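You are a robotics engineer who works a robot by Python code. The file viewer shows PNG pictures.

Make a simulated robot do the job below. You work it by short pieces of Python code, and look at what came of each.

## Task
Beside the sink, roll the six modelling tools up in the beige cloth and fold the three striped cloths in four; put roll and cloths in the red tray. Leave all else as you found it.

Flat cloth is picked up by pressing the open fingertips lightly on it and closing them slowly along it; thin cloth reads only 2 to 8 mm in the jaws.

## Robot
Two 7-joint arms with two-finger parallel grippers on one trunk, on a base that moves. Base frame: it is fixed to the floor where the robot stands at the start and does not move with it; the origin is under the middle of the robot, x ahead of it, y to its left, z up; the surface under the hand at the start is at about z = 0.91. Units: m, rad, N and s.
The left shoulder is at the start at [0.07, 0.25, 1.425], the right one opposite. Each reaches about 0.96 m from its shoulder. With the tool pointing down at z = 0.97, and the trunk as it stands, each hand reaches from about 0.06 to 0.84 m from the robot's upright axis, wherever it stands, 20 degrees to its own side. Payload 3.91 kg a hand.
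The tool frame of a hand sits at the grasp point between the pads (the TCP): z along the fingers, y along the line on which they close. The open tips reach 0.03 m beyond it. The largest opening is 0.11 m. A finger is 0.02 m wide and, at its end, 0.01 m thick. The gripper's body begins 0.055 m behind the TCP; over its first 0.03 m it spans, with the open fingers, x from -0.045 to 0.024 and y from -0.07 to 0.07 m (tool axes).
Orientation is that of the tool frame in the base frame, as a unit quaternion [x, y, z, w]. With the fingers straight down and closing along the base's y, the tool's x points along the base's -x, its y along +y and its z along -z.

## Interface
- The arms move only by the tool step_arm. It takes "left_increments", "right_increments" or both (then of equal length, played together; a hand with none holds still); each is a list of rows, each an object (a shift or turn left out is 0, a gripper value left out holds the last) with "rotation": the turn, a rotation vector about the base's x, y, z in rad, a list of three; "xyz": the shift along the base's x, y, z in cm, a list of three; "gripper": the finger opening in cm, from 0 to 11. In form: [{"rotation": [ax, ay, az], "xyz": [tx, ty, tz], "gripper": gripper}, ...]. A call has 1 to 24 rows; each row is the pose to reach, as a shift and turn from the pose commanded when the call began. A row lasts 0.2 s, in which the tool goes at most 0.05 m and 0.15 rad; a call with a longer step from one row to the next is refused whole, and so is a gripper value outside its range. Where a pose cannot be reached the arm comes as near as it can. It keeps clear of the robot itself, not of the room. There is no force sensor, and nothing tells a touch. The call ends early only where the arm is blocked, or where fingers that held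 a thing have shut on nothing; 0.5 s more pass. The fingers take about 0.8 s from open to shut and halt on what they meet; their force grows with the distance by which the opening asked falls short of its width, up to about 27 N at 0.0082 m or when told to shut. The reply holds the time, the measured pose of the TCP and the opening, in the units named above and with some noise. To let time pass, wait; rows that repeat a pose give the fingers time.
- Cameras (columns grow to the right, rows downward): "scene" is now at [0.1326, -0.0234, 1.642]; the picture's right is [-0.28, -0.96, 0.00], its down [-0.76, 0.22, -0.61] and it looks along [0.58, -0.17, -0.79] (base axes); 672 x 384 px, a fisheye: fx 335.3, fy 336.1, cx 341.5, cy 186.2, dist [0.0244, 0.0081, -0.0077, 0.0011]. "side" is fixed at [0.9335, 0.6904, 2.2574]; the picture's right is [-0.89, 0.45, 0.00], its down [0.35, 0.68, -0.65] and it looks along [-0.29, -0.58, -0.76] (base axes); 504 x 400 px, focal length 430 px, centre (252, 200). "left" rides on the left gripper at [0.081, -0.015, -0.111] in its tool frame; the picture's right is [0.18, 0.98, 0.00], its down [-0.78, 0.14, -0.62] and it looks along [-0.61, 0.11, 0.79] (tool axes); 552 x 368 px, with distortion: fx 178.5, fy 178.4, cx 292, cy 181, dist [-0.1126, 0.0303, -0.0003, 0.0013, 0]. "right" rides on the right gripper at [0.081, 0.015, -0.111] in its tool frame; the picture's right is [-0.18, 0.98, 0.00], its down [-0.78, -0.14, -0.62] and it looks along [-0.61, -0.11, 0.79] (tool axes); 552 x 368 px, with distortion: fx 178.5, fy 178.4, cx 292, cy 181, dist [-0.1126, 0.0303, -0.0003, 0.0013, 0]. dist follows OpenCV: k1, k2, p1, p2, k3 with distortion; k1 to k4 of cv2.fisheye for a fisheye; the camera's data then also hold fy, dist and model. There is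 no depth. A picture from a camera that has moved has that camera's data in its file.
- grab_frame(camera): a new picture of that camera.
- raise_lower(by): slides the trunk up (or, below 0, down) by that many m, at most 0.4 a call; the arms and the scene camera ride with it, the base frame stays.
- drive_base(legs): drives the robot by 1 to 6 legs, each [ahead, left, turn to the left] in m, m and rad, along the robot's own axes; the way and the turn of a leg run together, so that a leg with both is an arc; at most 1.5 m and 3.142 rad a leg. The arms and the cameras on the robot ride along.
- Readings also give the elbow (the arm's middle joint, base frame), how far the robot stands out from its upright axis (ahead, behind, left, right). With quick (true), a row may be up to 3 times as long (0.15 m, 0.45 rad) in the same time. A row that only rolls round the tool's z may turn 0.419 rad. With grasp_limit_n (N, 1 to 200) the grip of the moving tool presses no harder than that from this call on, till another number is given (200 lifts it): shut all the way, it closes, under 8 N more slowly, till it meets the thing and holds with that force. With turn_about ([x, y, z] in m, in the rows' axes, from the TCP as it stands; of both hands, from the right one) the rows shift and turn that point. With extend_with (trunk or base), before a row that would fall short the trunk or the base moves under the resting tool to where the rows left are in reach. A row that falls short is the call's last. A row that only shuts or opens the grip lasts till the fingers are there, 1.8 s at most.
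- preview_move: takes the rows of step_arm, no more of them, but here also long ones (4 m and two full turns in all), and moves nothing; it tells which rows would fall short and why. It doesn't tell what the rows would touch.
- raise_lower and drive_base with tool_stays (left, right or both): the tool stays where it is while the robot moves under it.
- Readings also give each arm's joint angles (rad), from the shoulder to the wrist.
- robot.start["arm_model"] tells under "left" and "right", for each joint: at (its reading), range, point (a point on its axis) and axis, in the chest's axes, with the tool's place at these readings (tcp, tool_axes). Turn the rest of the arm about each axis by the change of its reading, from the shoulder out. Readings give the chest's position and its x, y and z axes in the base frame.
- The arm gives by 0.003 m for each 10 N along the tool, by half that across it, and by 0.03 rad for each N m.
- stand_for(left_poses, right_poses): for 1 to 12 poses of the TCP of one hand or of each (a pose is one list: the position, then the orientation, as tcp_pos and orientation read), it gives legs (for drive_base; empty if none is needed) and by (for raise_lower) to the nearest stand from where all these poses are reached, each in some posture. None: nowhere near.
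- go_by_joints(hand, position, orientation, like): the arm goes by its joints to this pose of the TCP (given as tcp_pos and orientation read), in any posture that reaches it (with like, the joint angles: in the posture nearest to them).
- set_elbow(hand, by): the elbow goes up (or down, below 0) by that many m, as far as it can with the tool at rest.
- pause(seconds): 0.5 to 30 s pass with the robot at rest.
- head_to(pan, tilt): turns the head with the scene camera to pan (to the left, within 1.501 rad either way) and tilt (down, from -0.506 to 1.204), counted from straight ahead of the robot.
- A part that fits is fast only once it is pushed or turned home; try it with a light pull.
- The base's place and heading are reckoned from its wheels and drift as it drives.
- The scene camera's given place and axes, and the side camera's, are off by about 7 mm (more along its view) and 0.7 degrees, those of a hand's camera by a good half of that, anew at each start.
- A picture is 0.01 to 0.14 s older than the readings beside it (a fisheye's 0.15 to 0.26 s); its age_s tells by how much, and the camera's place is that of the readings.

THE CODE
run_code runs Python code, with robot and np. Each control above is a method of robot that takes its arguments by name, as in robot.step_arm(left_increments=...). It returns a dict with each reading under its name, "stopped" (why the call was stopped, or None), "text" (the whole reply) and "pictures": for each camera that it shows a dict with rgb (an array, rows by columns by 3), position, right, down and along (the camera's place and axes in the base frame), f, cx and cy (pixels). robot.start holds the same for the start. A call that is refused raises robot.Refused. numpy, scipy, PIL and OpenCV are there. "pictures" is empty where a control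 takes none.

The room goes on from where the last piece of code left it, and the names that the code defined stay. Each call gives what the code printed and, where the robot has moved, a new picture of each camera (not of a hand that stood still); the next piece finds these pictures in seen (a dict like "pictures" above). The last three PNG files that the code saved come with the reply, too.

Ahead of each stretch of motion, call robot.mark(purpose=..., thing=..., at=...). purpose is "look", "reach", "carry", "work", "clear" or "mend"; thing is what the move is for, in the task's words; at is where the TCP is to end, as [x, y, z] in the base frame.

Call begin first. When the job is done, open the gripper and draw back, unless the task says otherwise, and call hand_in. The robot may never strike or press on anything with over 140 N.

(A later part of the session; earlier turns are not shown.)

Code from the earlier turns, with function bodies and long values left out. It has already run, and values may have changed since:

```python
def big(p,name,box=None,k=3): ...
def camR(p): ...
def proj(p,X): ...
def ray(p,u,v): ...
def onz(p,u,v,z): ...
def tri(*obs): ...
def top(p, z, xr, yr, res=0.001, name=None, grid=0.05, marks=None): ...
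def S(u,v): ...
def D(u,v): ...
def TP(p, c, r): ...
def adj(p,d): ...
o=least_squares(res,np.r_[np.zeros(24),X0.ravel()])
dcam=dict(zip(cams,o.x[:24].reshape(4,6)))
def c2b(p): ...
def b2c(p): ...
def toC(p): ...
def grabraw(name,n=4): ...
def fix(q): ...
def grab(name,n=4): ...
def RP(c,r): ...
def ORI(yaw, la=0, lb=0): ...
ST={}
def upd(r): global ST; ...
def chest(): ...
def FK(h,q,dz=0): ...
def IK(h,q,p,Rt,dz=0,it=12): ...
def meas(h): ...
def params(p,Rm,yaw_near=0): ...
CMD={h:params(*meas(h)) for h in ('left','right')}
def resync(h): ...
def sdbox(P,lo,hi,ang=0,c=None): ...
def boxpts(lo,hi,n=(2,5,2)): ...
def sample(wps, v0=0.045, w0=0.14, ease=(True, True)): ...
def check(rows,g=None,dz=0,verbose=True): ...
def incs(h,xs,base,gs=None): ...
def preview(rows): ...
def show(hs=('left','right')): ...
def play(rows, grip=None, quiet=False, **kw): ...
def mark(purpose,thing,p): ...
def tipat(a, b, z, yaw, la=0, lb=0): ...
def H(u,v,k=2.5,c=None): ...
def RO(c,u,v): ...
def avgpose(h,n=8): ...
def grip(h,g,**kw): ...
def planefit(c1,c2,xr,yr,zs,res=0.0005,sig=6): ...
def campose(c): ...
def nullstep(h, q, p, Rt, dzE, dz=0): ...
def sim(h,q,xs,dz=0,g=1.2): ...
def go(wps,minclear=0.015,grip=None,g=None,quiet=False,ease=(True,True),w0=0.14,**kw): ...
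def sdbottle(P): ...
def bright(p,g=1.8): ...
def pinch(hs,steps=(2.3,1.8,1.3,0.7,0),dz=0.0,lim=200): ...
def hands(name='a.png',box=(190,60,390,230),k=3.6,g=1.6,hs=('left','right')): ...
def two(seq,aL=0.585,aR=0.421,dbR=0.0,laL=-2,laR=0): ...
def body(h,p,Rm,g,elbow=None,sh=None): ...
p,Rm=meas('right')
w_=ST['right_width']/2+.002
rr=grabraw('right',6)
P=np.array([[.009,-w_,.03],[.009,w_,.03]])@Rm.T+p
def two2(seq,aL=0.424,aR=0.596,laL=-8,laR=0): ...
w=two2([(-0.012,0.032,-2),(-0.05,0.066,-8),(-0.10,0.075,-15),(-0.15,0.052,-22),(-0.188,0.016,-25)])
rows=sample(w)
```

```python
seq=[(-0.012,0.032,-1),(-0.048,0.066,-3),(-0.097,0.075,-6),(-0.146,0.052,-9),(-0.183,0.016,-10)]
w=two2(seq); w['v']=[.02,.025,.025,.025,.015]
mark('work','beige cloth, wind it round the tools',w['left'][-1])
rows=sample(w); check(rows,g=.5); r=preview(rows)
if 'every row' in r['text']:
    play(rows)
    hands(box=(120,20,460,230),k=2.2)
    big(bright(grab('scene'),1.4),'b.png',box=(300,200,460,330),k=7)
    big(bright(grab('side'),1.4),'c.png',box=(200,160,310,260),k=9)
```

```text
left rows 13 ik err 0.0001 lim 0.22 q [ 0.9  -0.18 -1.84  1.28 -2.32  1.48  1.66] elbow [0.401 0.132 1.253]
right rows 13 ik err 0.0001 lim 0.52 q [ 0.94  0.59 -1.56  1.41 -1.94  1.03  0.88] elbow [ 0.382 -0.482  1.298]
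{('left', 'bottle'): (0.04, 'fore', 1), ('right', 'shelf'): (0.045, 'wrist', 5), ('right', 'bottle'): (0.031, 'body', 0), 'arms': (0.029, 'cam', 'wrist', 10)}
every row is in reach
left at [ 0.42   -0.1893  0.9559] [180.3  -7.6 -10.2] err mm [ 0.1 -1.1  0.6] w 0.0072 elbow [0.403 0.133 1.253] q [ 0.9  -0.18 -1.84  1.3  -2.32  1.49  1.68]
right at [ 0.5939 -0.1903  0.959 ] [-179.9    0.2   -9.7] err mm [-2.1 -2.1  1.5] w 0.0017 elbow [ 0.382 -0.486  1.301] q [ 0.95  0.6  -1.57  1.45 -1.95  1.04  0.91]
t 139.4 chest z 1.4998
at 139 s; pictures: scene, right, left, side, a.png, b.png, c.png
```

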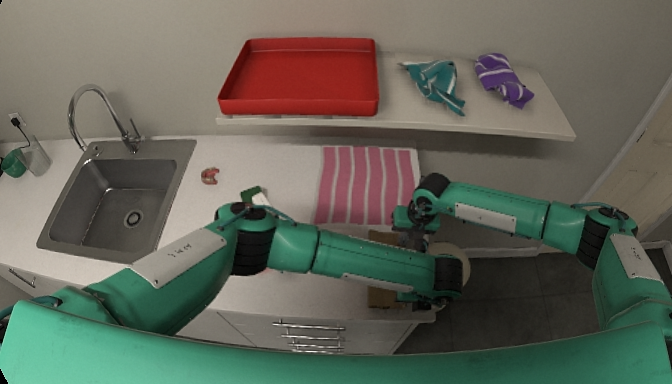

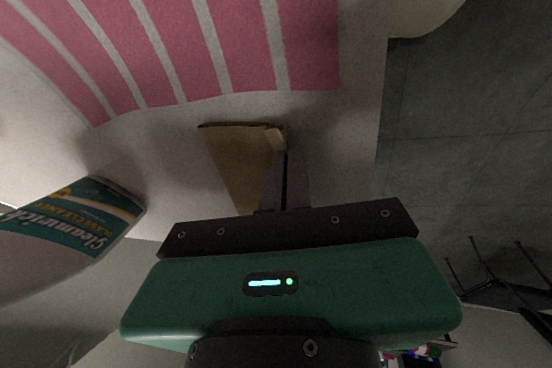

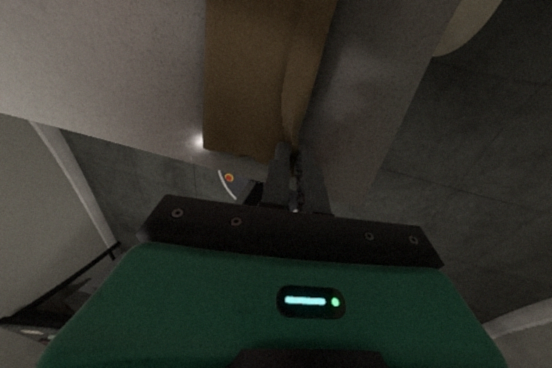

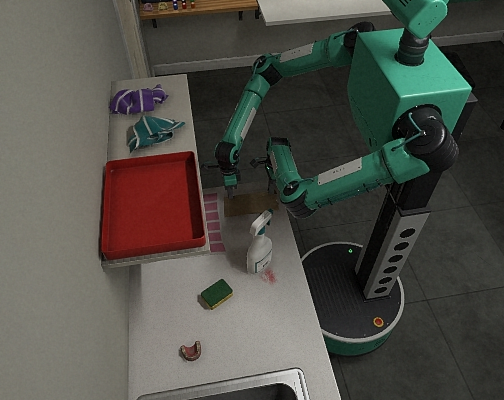

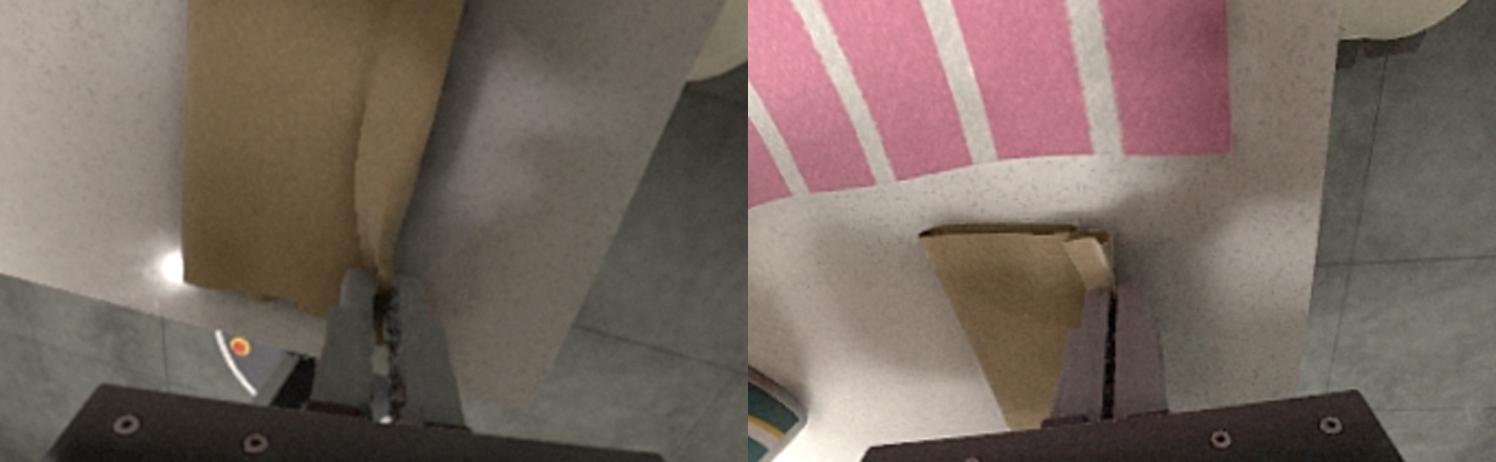

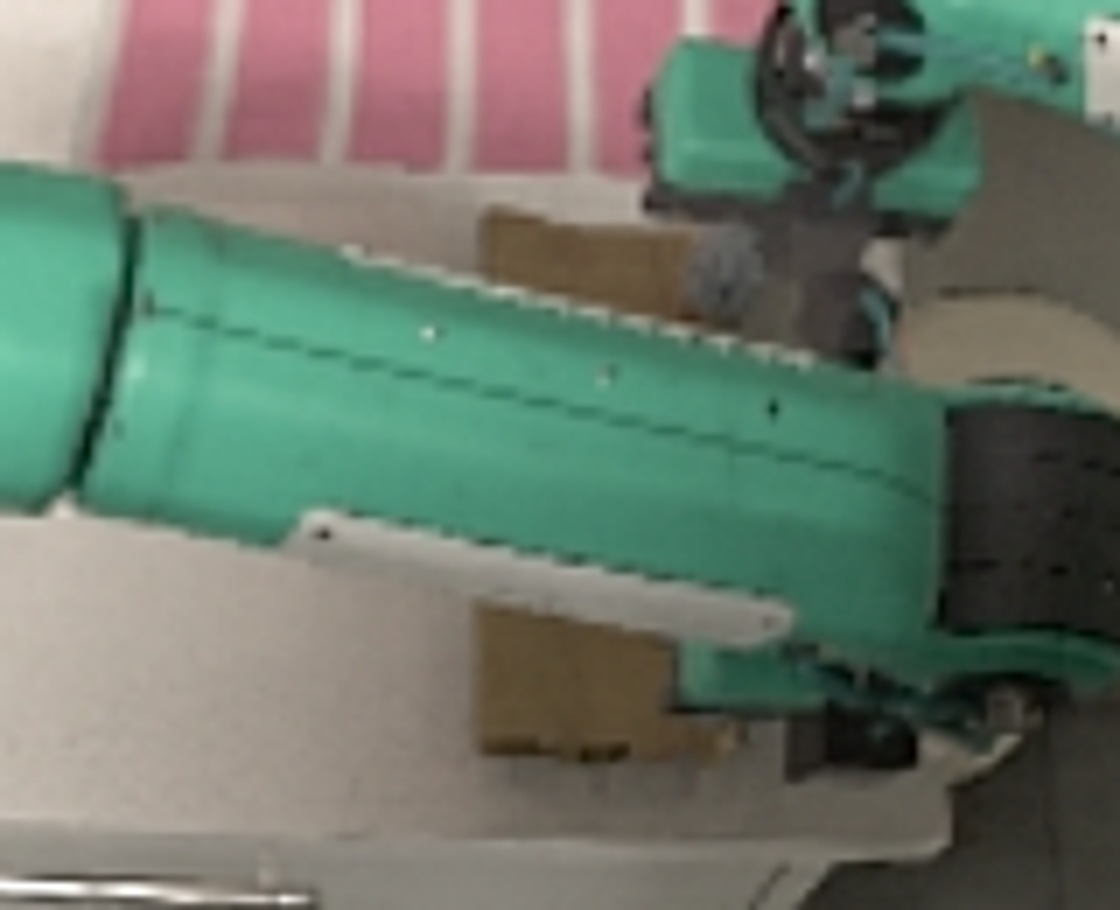

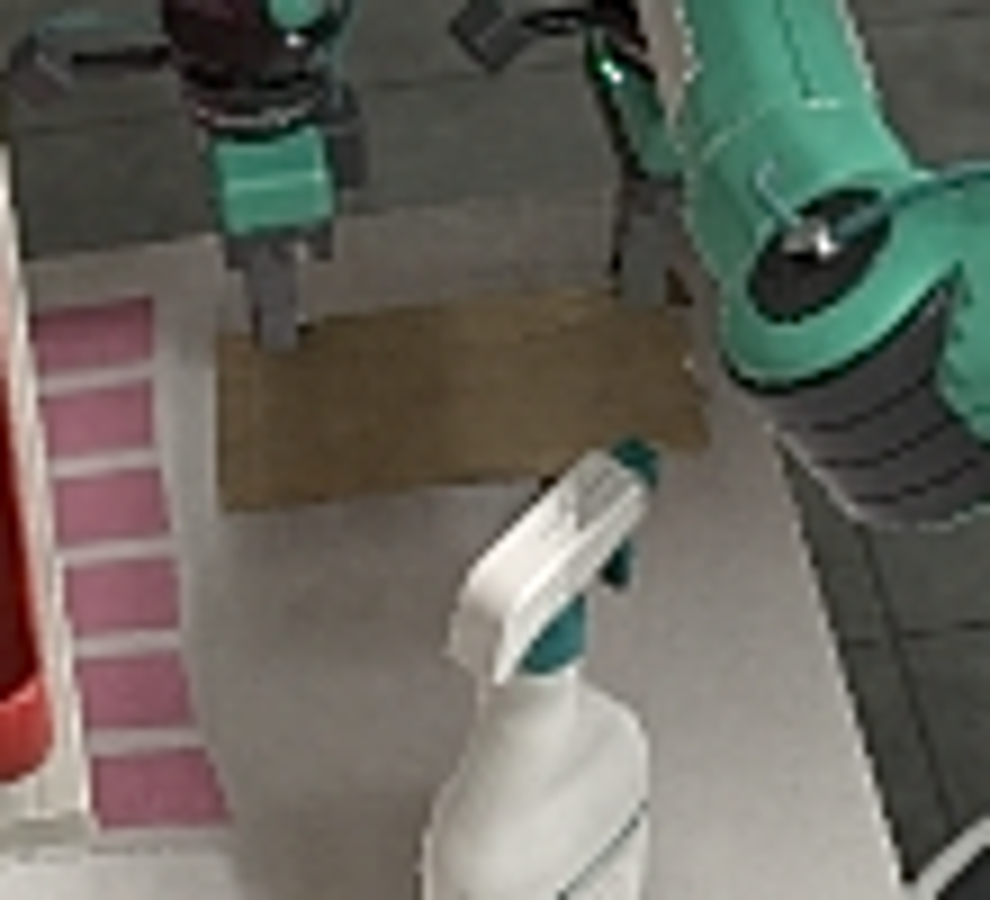

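```python
mark('clear','beige cloth',[0.42,-0.19,0.99])
grip(('left','right'),4.0)
mark('reach','beige roll',[0.51,-0.134,0.942])
w={'left':[tipat(0.424,-0.185,0.955,180,-8,-9),tipat(0.425,-0.15,0.975,180,-8,-4),tipat(0.44,-0.135,0.975,180,-7,0),tipat(0.48,-0.134,0.968,180,-3,0),tipat(0.51,-0.134,0.955,180,0,0)],
   'right':[tipat(0.596,-0.187,0.957,-180,0,-11),tipat(0.60,-0.24,0.975,-205,2,-24),tipat(0.565,-0.26,0.97,-238,1,-40),tipat(0.52,-0.24,0.96,-263,0,-48),tipat(0.51,-0.222,0.95,-270,0,-50)],'v':[.025,.045,.045,.045,.03]}
rows=sample(w); res=check(rows,g=9); r=preview(rows)
```

```text
grip [0.0403, 0.0396] None
left rows 15 ik err 0.0002 lim 0.23 q [ 1.    0.03 -1.71  1.33 -2.11  1.31  1.41] elbow [0.435 0.213 1.28 ]
right rows 15 ik err 0.0001 lim 0.93 q [ 0.59  0.9  -1.28  1.52 -1.1   0.73  1.54] elbow [ 0.256 -0.581  1.283]
{('left', 'bottle'): (0.021, 'fore', 14), ('right', 'shelf'): (0.044, 'wrist', 4), 'arms': (0.03, 'cam', 'wrist', 0)}
every row is in reach
at 141 s; pictures: scene, right, left, side
```

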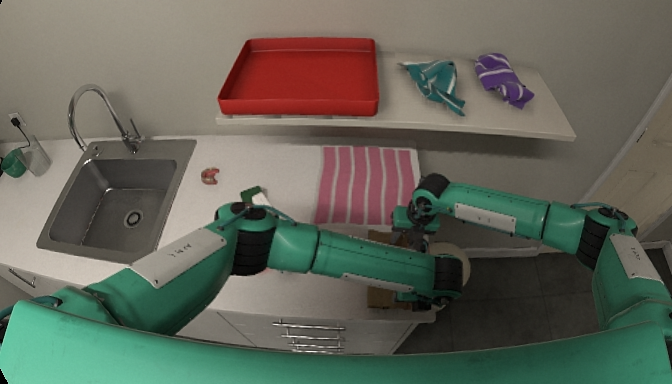

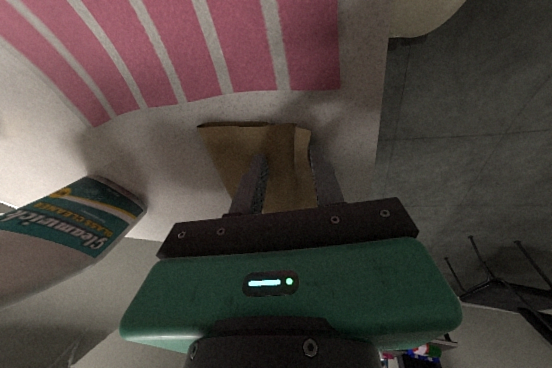

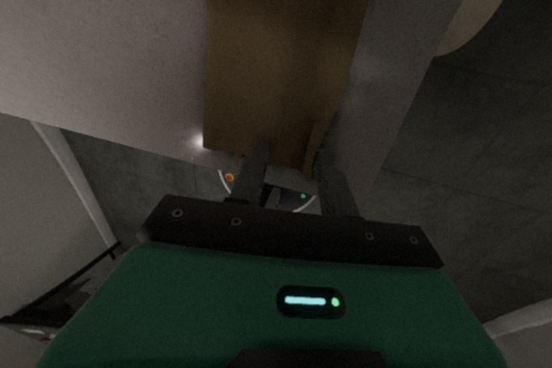

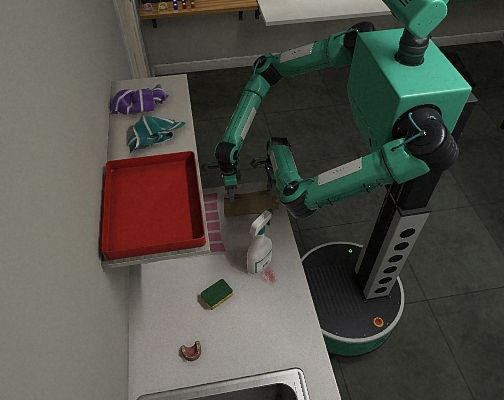

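```python
for la in (0,-8,-14,-20):
    xs=sample({'left':[tipat(0.424,-0.185,0.955,180,-8,-9),tipat(0.44,-0.135,0.975,180,la,0),tipat(0.51,-0.134,0.955,180,la,0),tipat(0.51,-0.134,0.912,180,la,0),tipat(0.51,-0.112,0.912,180,la,0),tipat(0.51,-0.112,1.0,180,la,0)],'v':[.02]*6})['left']
    print(la,sim('left',ST['left_joint angles'],xs,0,4))
```

```text
0 (array([ 1.04352987,  0.1085933 , -1.6663007 ,  1.47803359, -2.087187  ,
        1.38653144,  1.4382792 ]), array([0.445, 0.245, 1.298]), {'bottle': (np.float64(-0.004), 'fore', 12), 'shelf': (np.float64(0.098), 'cam', 17)}, np.float64(0.0001))
-8 (array([ 1.06016254,  0.11551234, -1.73033035,  1.55630315, -2.22868733,
        1.36379293,  1.55957933]), array([0.447, 0.247, 1.302]), {'bottle': (np.float64(0.004), 'fore', 12), 'shelf': (np.float64(0.11), 'cam', 17)}, np.float64(0.0001))
-14 (array([ 1.07233999,  0.11365826, -1.78307088,  1.6041473 , -2.33878497,
        1.35958442,  1.65296901]), array([0.449, 0.247, 1.306]), {'bottle': (np.float64(0.011), 'fore', 11), 'shelf': (np.float64(0.122), 'cam', 16)}, np.float64(0.0001))
-20 (array([ 1.07778895,  0.10726028, -1.83259231,  1.64226938, -2.45440537,
        1.37109483,  1.74151542]), array([0.45 , 0.245, 1.307]), {'bottle': (np.float64(0.017), 'fore', 11), 'shelf': (np.float64(0.137), 'cam', 16)}, np.float64(0.0001))
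at 141 s; pictures: none, as the robot has not moved
```

```python
w={'left':[tipat(0.424,-0.185,0.955,180,-8,-9),tipat(0.425,-0.155,0.97,180,-10,-4),tipat(0.44,-0.14,0.97,180,-12,0),tipat(0.48,-0.137,0.963,180,-12,0),tipat(0.51,-0.137,0.955,180,-12,0)],
   'right':[tipat(0.596,-0.187,0.957,-180,0,-11),tipat(0.60,-0.24,0.975,-205,2,-24),tipat(0.565,-0.26,0.97,-238,1,-40),tipat(0.52,-0.24,0.96,-263,0,-46),tipat(0.51,-0.222,0.95,-270,0,-46)],'v':[.025,.045,.045,.045,.03]}
go(w,g=9,grip={'left':{6:9.0},'right':{6:7.0}})
ql=grab('left');qr=grab('right')
top(bright(ql),0.918,(0.38,0.65),(-0.28,-0.04),res=0.0003,grid=0.01,name='a.png')
big(bright(qr,1.4),'b.png',box=(100,0,500,250),k=3)
big(bright(grab('side'),1.4),'c.png',box=(200,160,310,260),k=9)
```

```text
left rows 15 ik err 0.0002 lim 0.23 q [ 1.    0.03 -1.79  1.44 -2.34  1.29  1.6 ] elbow [0.436 0.215 1.282]
right rows 15 ik err 0.0002 lim 0.93 q [ 0.63  0.91 -1.33  1.56 -1.21  0.71  1.67] elbow [ 0.264 -0.583  1.291]
{('left', 'bottle'): (0.027, 'fore', 14), ('right', 'shelf'): (0.043, 'wrist', 4), 'arms': (0.03, 'cam', 'wrist', 0)}
left at [ 0.5035 -0.1379  0.985 ] [180.4 -11.5  -0.5] err mm [-0.3 -0.9  0.7] w 0.0895 elbow [0.435 0.216 1.28 ] q [ 1.    0.04 -1.78  1.44 -2.34  1.31  1.6 ]
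right at [ 0.5082 -0.2455  0.9724] [-2.70e+02  2.00e-01 -4.64e+01] err mm [-1.8 -1.9  1.6] w 0.0696 elbow [ 0.261 -0.585  1.296] q [ 0.64  0.92 -1.35  1.58 -1.2   0.7   1.66]
t 144.4 chest z 1.4998
at 144 s; pictures: scene, right, left, side, a.png, b.png, c.png
```

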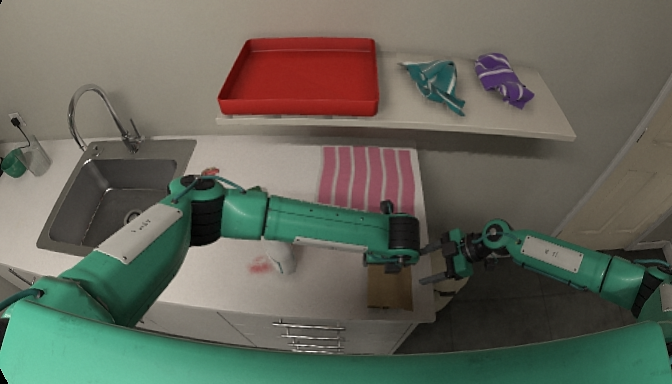

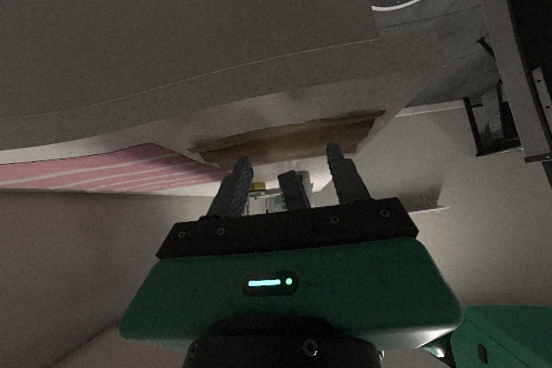

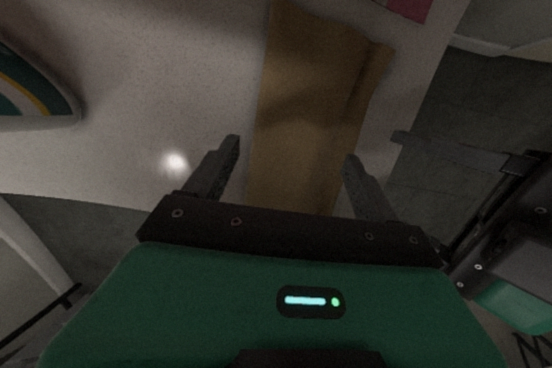

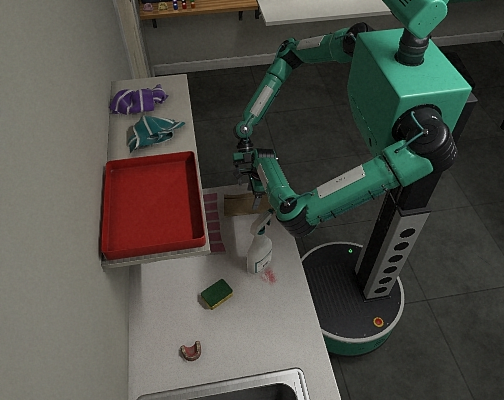

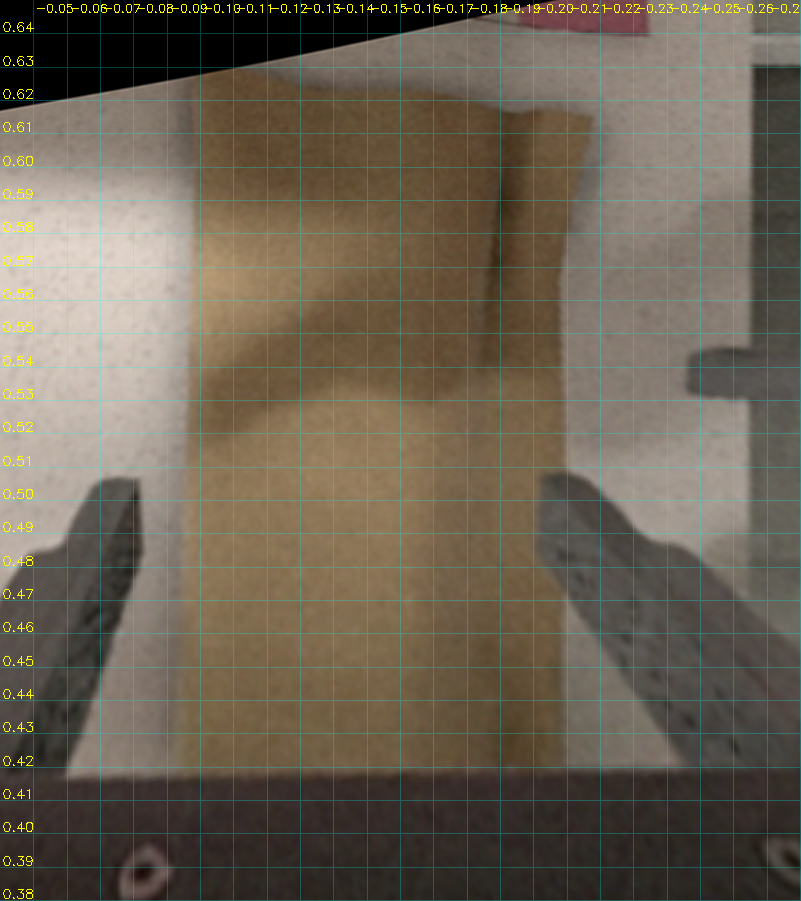

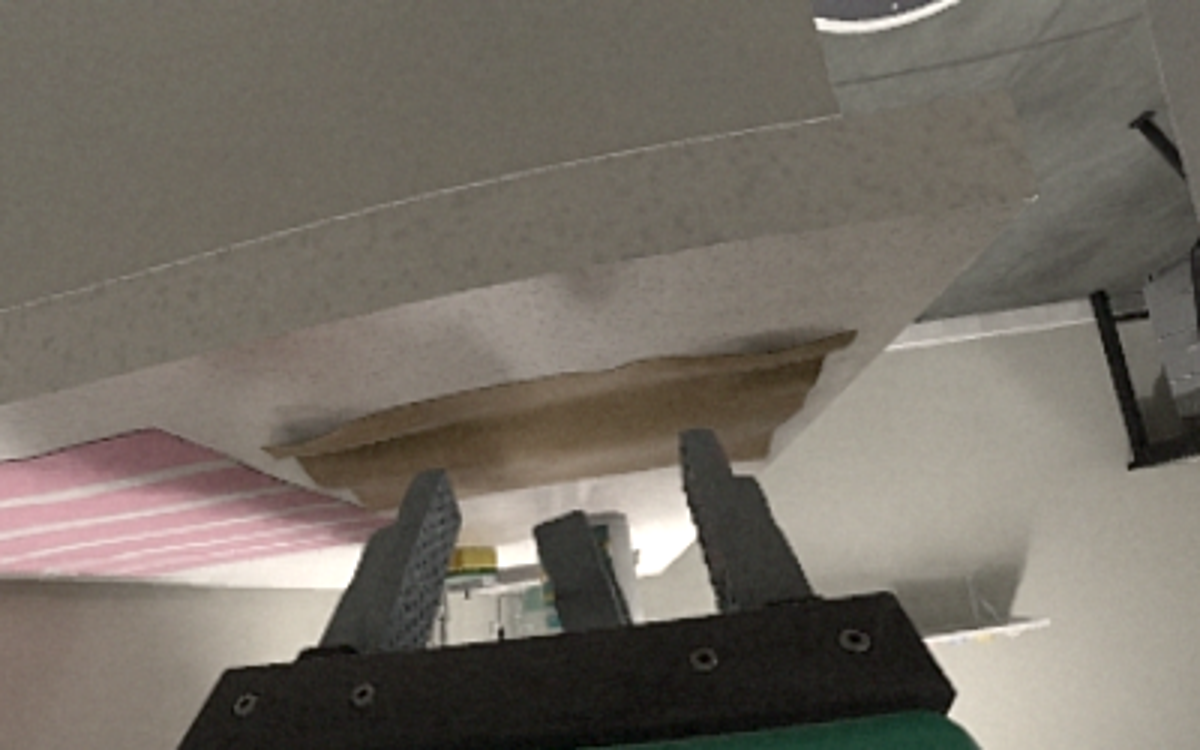

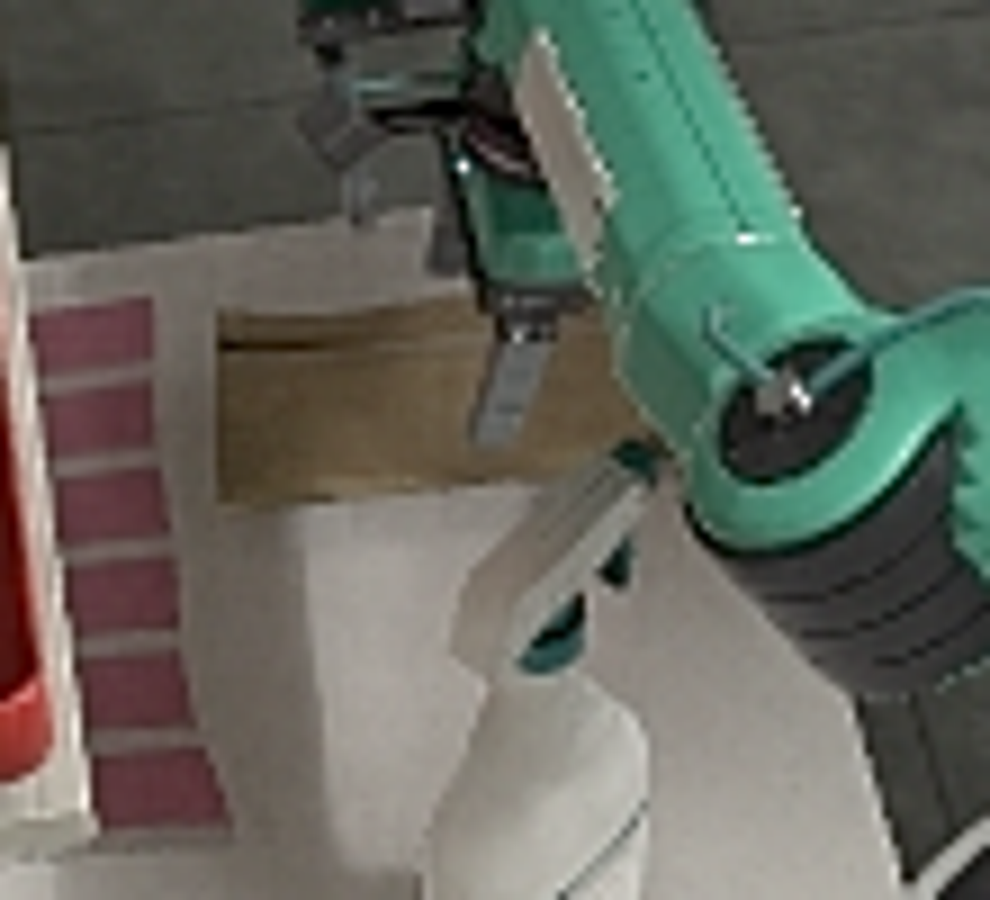

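```python
mark('work','beige cloth, hold its free end and straddle the bundle',tipat(0.51,-0.134,0.9125,180,-12,0))
w={'left':[tipat(0.51,-0.135,0.945,180,-12,0),tipat(0.51,-0.134,0.93,180,-12,0),tipat(0.51,-0.1335,0.9125,180,-12,0)],
   'right':[tipat(0.511,-0.197,0.932,-270,0,-51),tipat(0.511,-0.193,0.9155,-270,0,-52),tipat(0.511,-0.193,0.9150,-270,0,-52)],'v':[.02,.012,.012]}
rows=sample(w); res=check(rows,g=8.4); r=preview(rows)
if 'every row' in r['text']:
    play(rows,grip={'left':{0:8.5}})
    hands(box=(120,20,460,230),k=2.2)
```

```text
left rows 6 ik err 0.0002 lim 0.42 q [ 0.95  0.02 -1.81  1.34 -2.38  1.22  1.57] elbow [0.422 0.209 1.262]
right rows 6 ik err 0.0002 lim 0.98 q [ 0.55  0.8  -1.27  1.41 -1.06  0.72  1.46] elbow [ 0.263 -0.553  1.253]
{('left', 'bottle'): (0.014, 'fore', 5), ('right', 'counter'): (0.04, 'body', 5), 'arms': (0.027, 'finger', 'finger', 4)}
every row is in reach
left at [ 0.5027 -0.1336  0.9428] [180.3 -11.9  -0.2] err mm [-1.1 -0.1  1. ] w 0.0845 elbow [0.422 0.212 1.262] q [ 0.94  0.02 -1.81  1.35 -2.39  1.23  1.58]
right at [ 0.5094 -0.2182  0.9387] [-2.697e+02 -2.000e-01 -5.270e+01] err mm [-1.6 -1.5  5.2] w 0.0696 elbow [ 0.259 -0.557  1.257] q [ 0.54  0.82 -1.27  1.44 -1.05  0.72  1.45]
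t 145.9 chest z 1.4999
at 146 s; pictures: scene, right, left, side, a.png
```

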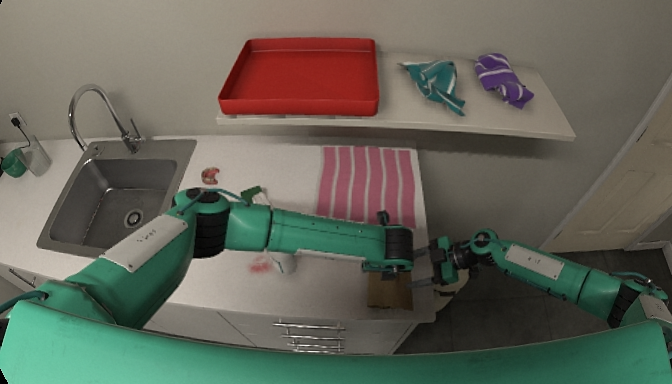

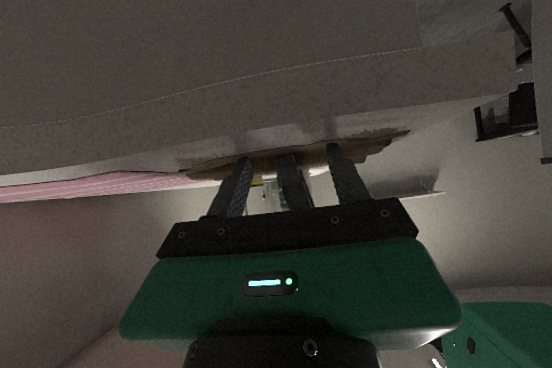

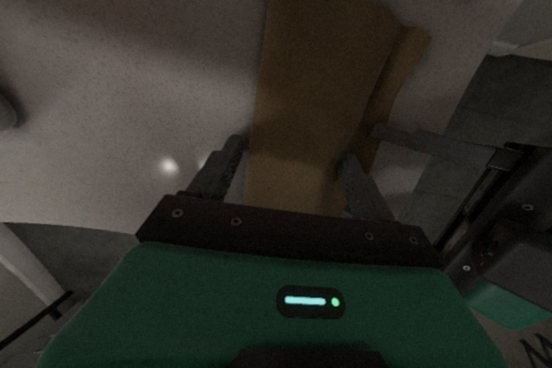

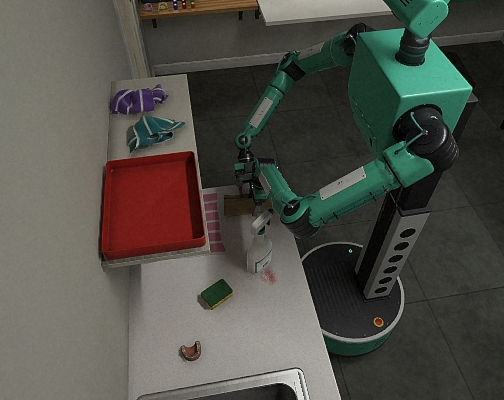

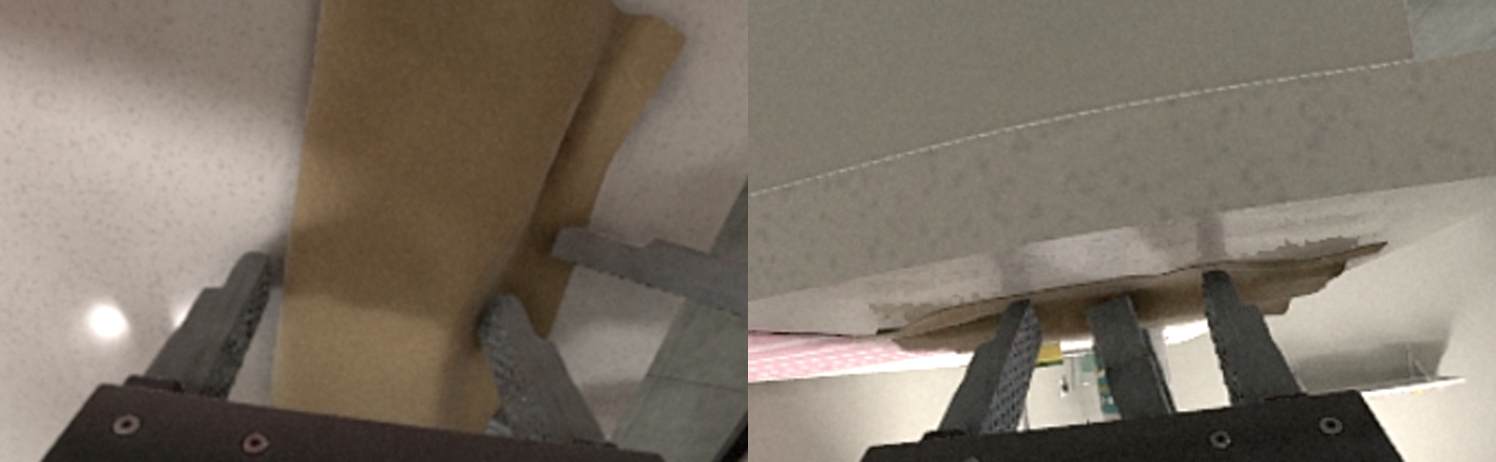

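```python
mark('work','beige cloth, draw the roll tight',tipat(0.51,-0.154,0.9125,180,-12,0))
def gather(gs,drags,face=-0.175):
    rows={'left':np.array([tipat(0.51,face+g/200,0.9125,180,-12,0) for g in gs]),'right':np.array([tipat(0.511,-0.193-d,0.916,-270,0,-52) for d in drags]),'k':np.zeros(len(gs))}
    return play(rows,grip={'left':dict(enumerate(gs))},grasp_limit_n=10)
gather([8.0,7.5,7.0,6.5,6.0],[0,0.002,0.006,0.010,0.015])
hands(box=(120,20,460,230),k=2.2)
big(bright(grab('side'),1.4),'c.png',box=(200,160,310,260),k=9)
```

```text
left at [ 0.5031 -0.1453  0.9429] [180.3 -11.7  -0.4] err mm [-0.7 -0.3  1.1] w 0.065 elbow [0.42  0.199 1.261] q [ 0.94 -0.01 -1.8   1.32 -2.38  1.24  1.58]
right at [ 0.51   -0.2317  0.9388] [-269.7   -0.   -52.8] err mm [-1.  -0.   4.3] w 0.0696 elbow [ 0.255 -0.561  1.259] q [ 0.54  0.83 -1.25  1.42 -1.03  0.74  1.42]
t 147.5 chest z 1.4998
at 148 s; pictures: scene, right, left, side, a.png, c.png
```

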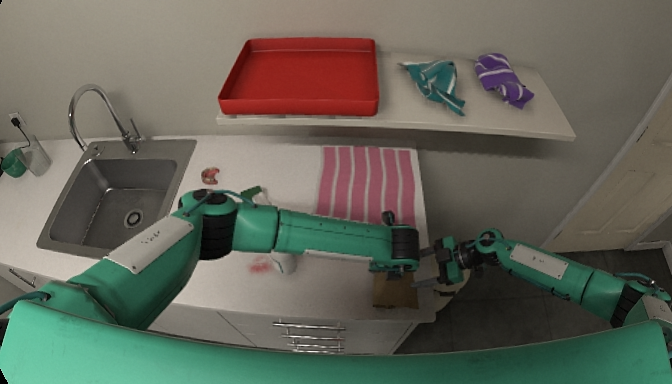

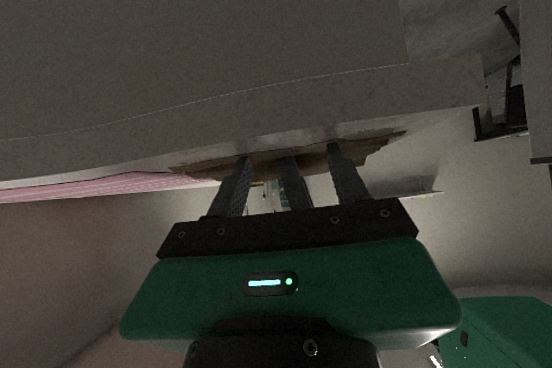

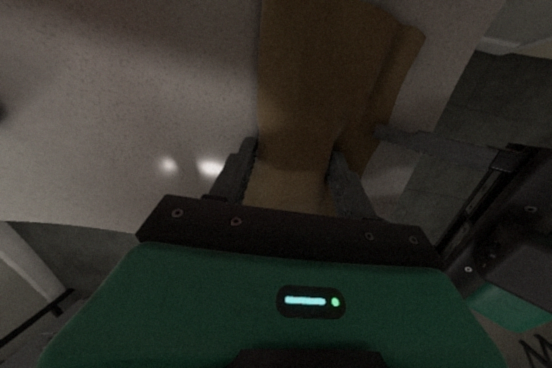

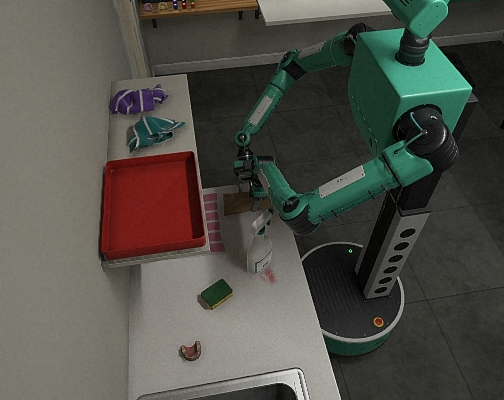

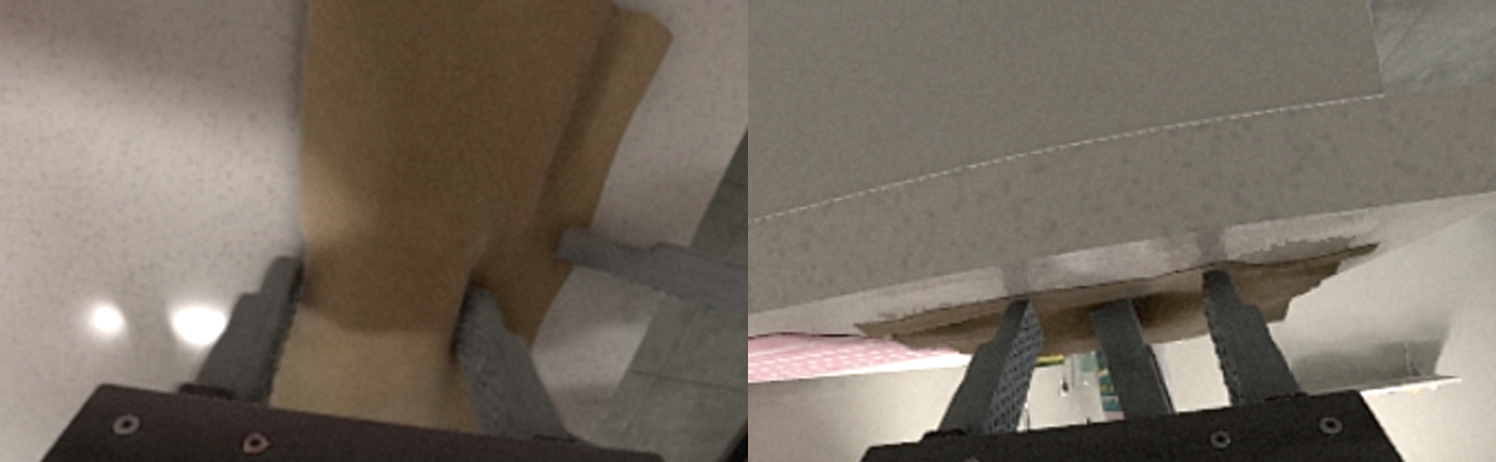

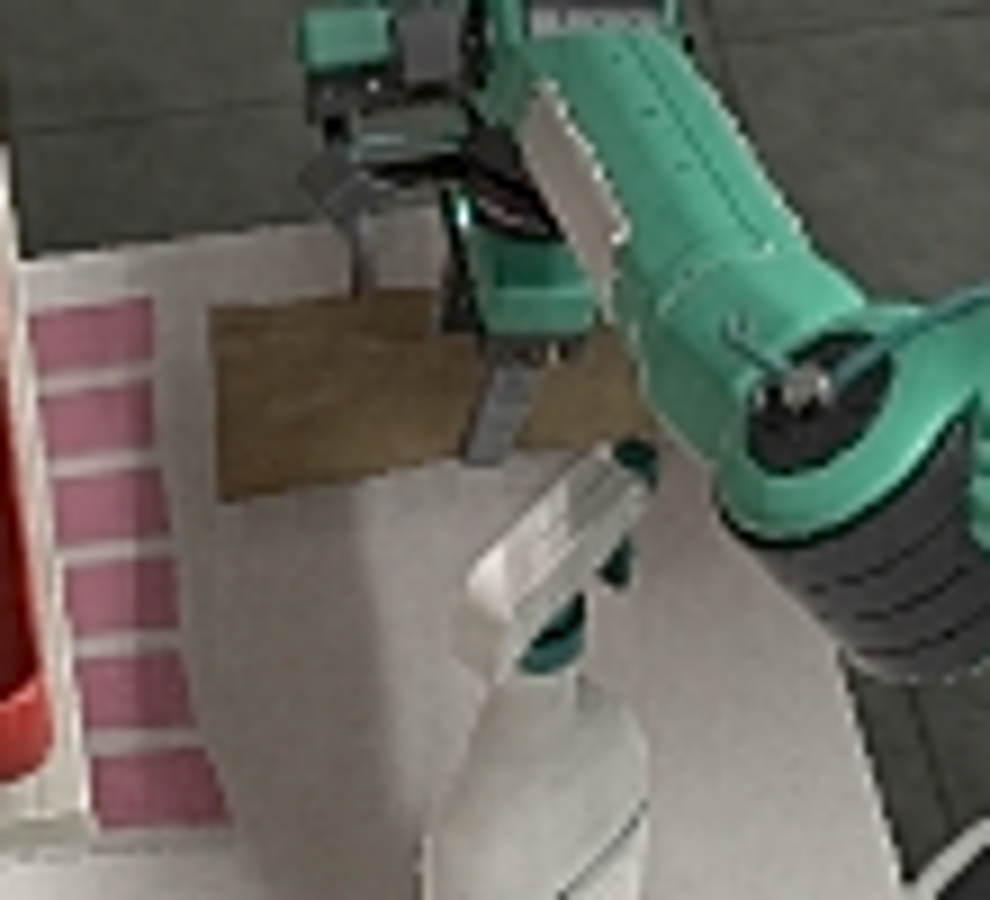

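```python
r=robot.pause(seconds=0.5); upd(r); show()
ql=grab('left',8);qr=grab('right',8)
big(bright(ql,2.0),'a.png',box=(200,60,420,220),k=6)
big(bright(qr,2.0),'b.png',box=(160,110,420,210),k=5.5)
```

```text
left at [ 0.5033 -0.1455  0.9425] [180.3 -11.6  -0.5] err mm [-0.5 -0.5  0.7] w 0.0612 elbow [0.42  0.199 1.261] q [ 0.94 -0.01 -1.8   1.32 -2.38  1.24  1.58]
right at [ 0.5099 -0.2319  0.9388] [-269.7   -0.   -52.8] err mm [-1.1 -0.3  4.3] w 0.0696 elbow [ 0.255 -0.561  1.259] q [ 0.54  0.83 -1.25  1.42 -1.03  0.74  1.42]
t 148.6 chest z 1.4998
at 149 s; pictures: scene, side, a.png, b.png
```

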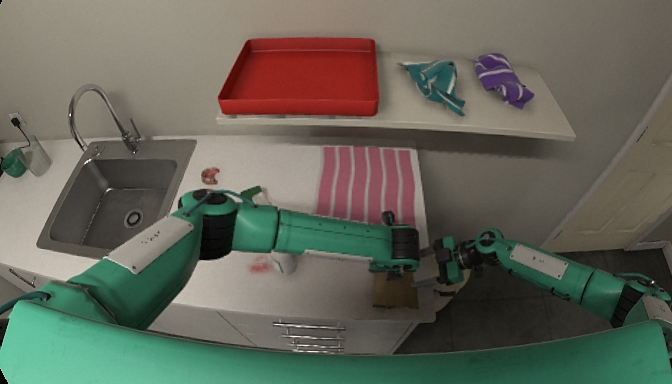

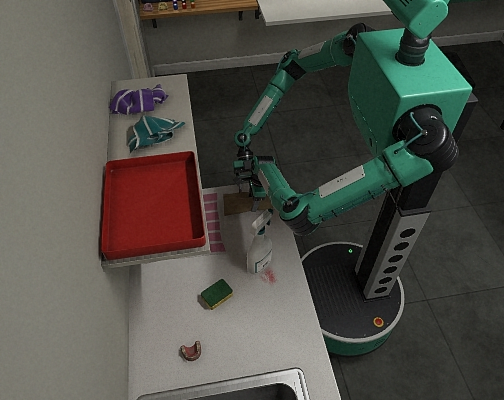

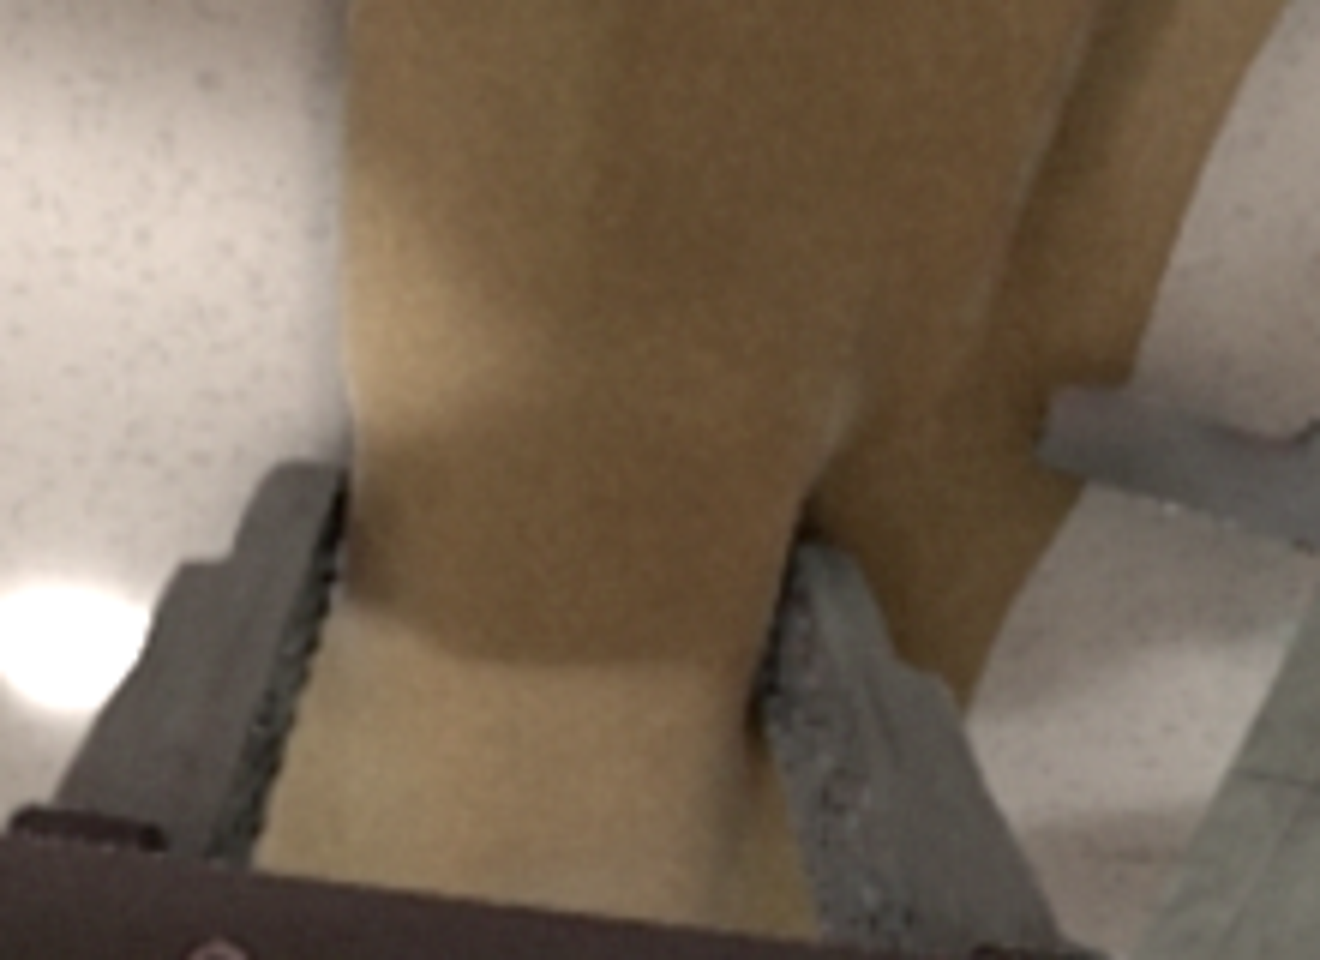

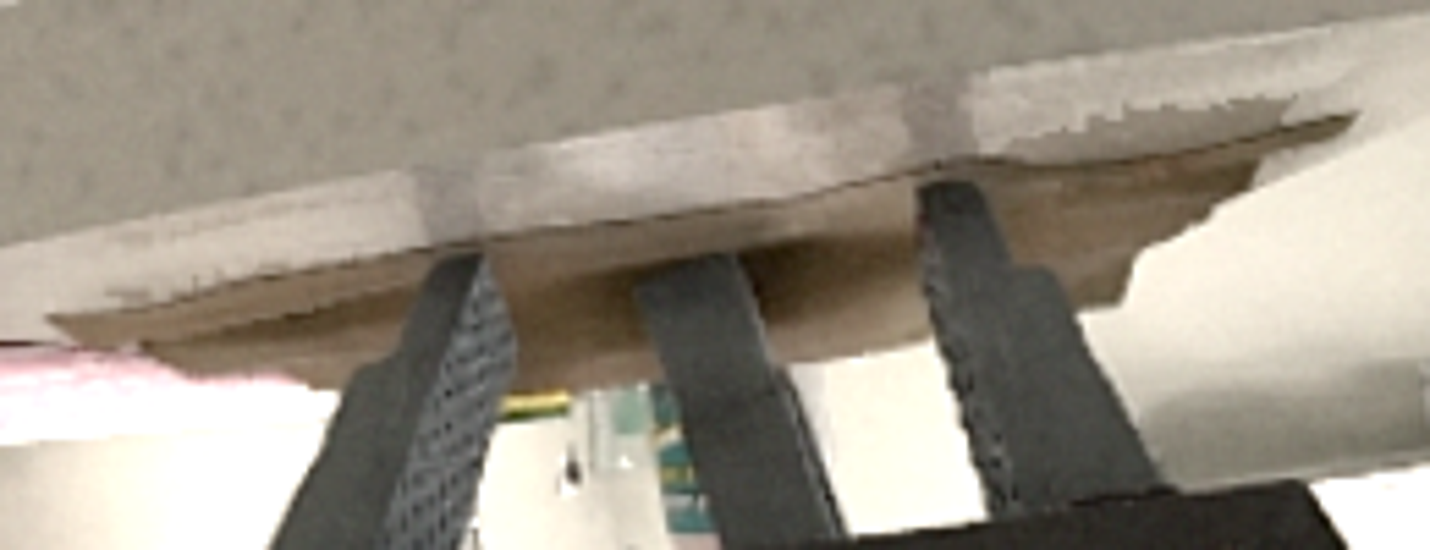

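```python
gs=[5.6,5.2,4.8,4.45,4.1,3.75]
cen=[6.0,5.9,5.6,5.2,4.8,4.45,4.1,3.8]
dr=[0.015,0.016,0.019,0.023,0.027,0.030,0.033,0.036]
rows={'left':np.array([tipat(0.51,-0.175+g/200,0.912,180,-12,0) for g in cen]),'right':np.array([tipat(0.511,-0.193-d,0.916,-270,0,-52) for d in dr]),'k':np.zeros(8)}
play(rows,grip={'left':dict(enumerate(gs))},grasp_limit_n=10)
ql=grab('left',8);qr=grab('right',8)
big(bright(ql,2.0),'a.png',box=(180,0,440,220),k=4.5)
big(bright(qr,2.0),'b.png',box=(140,110,440,220),k=4.5)
big(bright(grab('side'),1.4),'c.png',box=(200,160,310,260),k=9)
```

```text
left at [ 0.5037 -0.1575  0.9427] [ 1.803e+02 -1.170e+01 -1.000e-01] err mm [-0.1 -1.5  1.4] w 0.0607 elbow [0.421 0.187 1.263] q [ 0.95 -0.04 -1.81  1.29 -2.37  1.23  1.58]
right at [ 0.509  -0.2511  0.9385] [-269.5    0.3  -53. ] err mm [-2.   1.6  4. ] w 0.0694 elbow [ 0.248 -0.567  1.263] q [ 0.52  0.85 -1.23  1.4  -1.    0.78  1.37]
t 150.9 chest z 1.4999
at 151 s; pictures: scene, right, left, side, a.png, b.png, c.png
```

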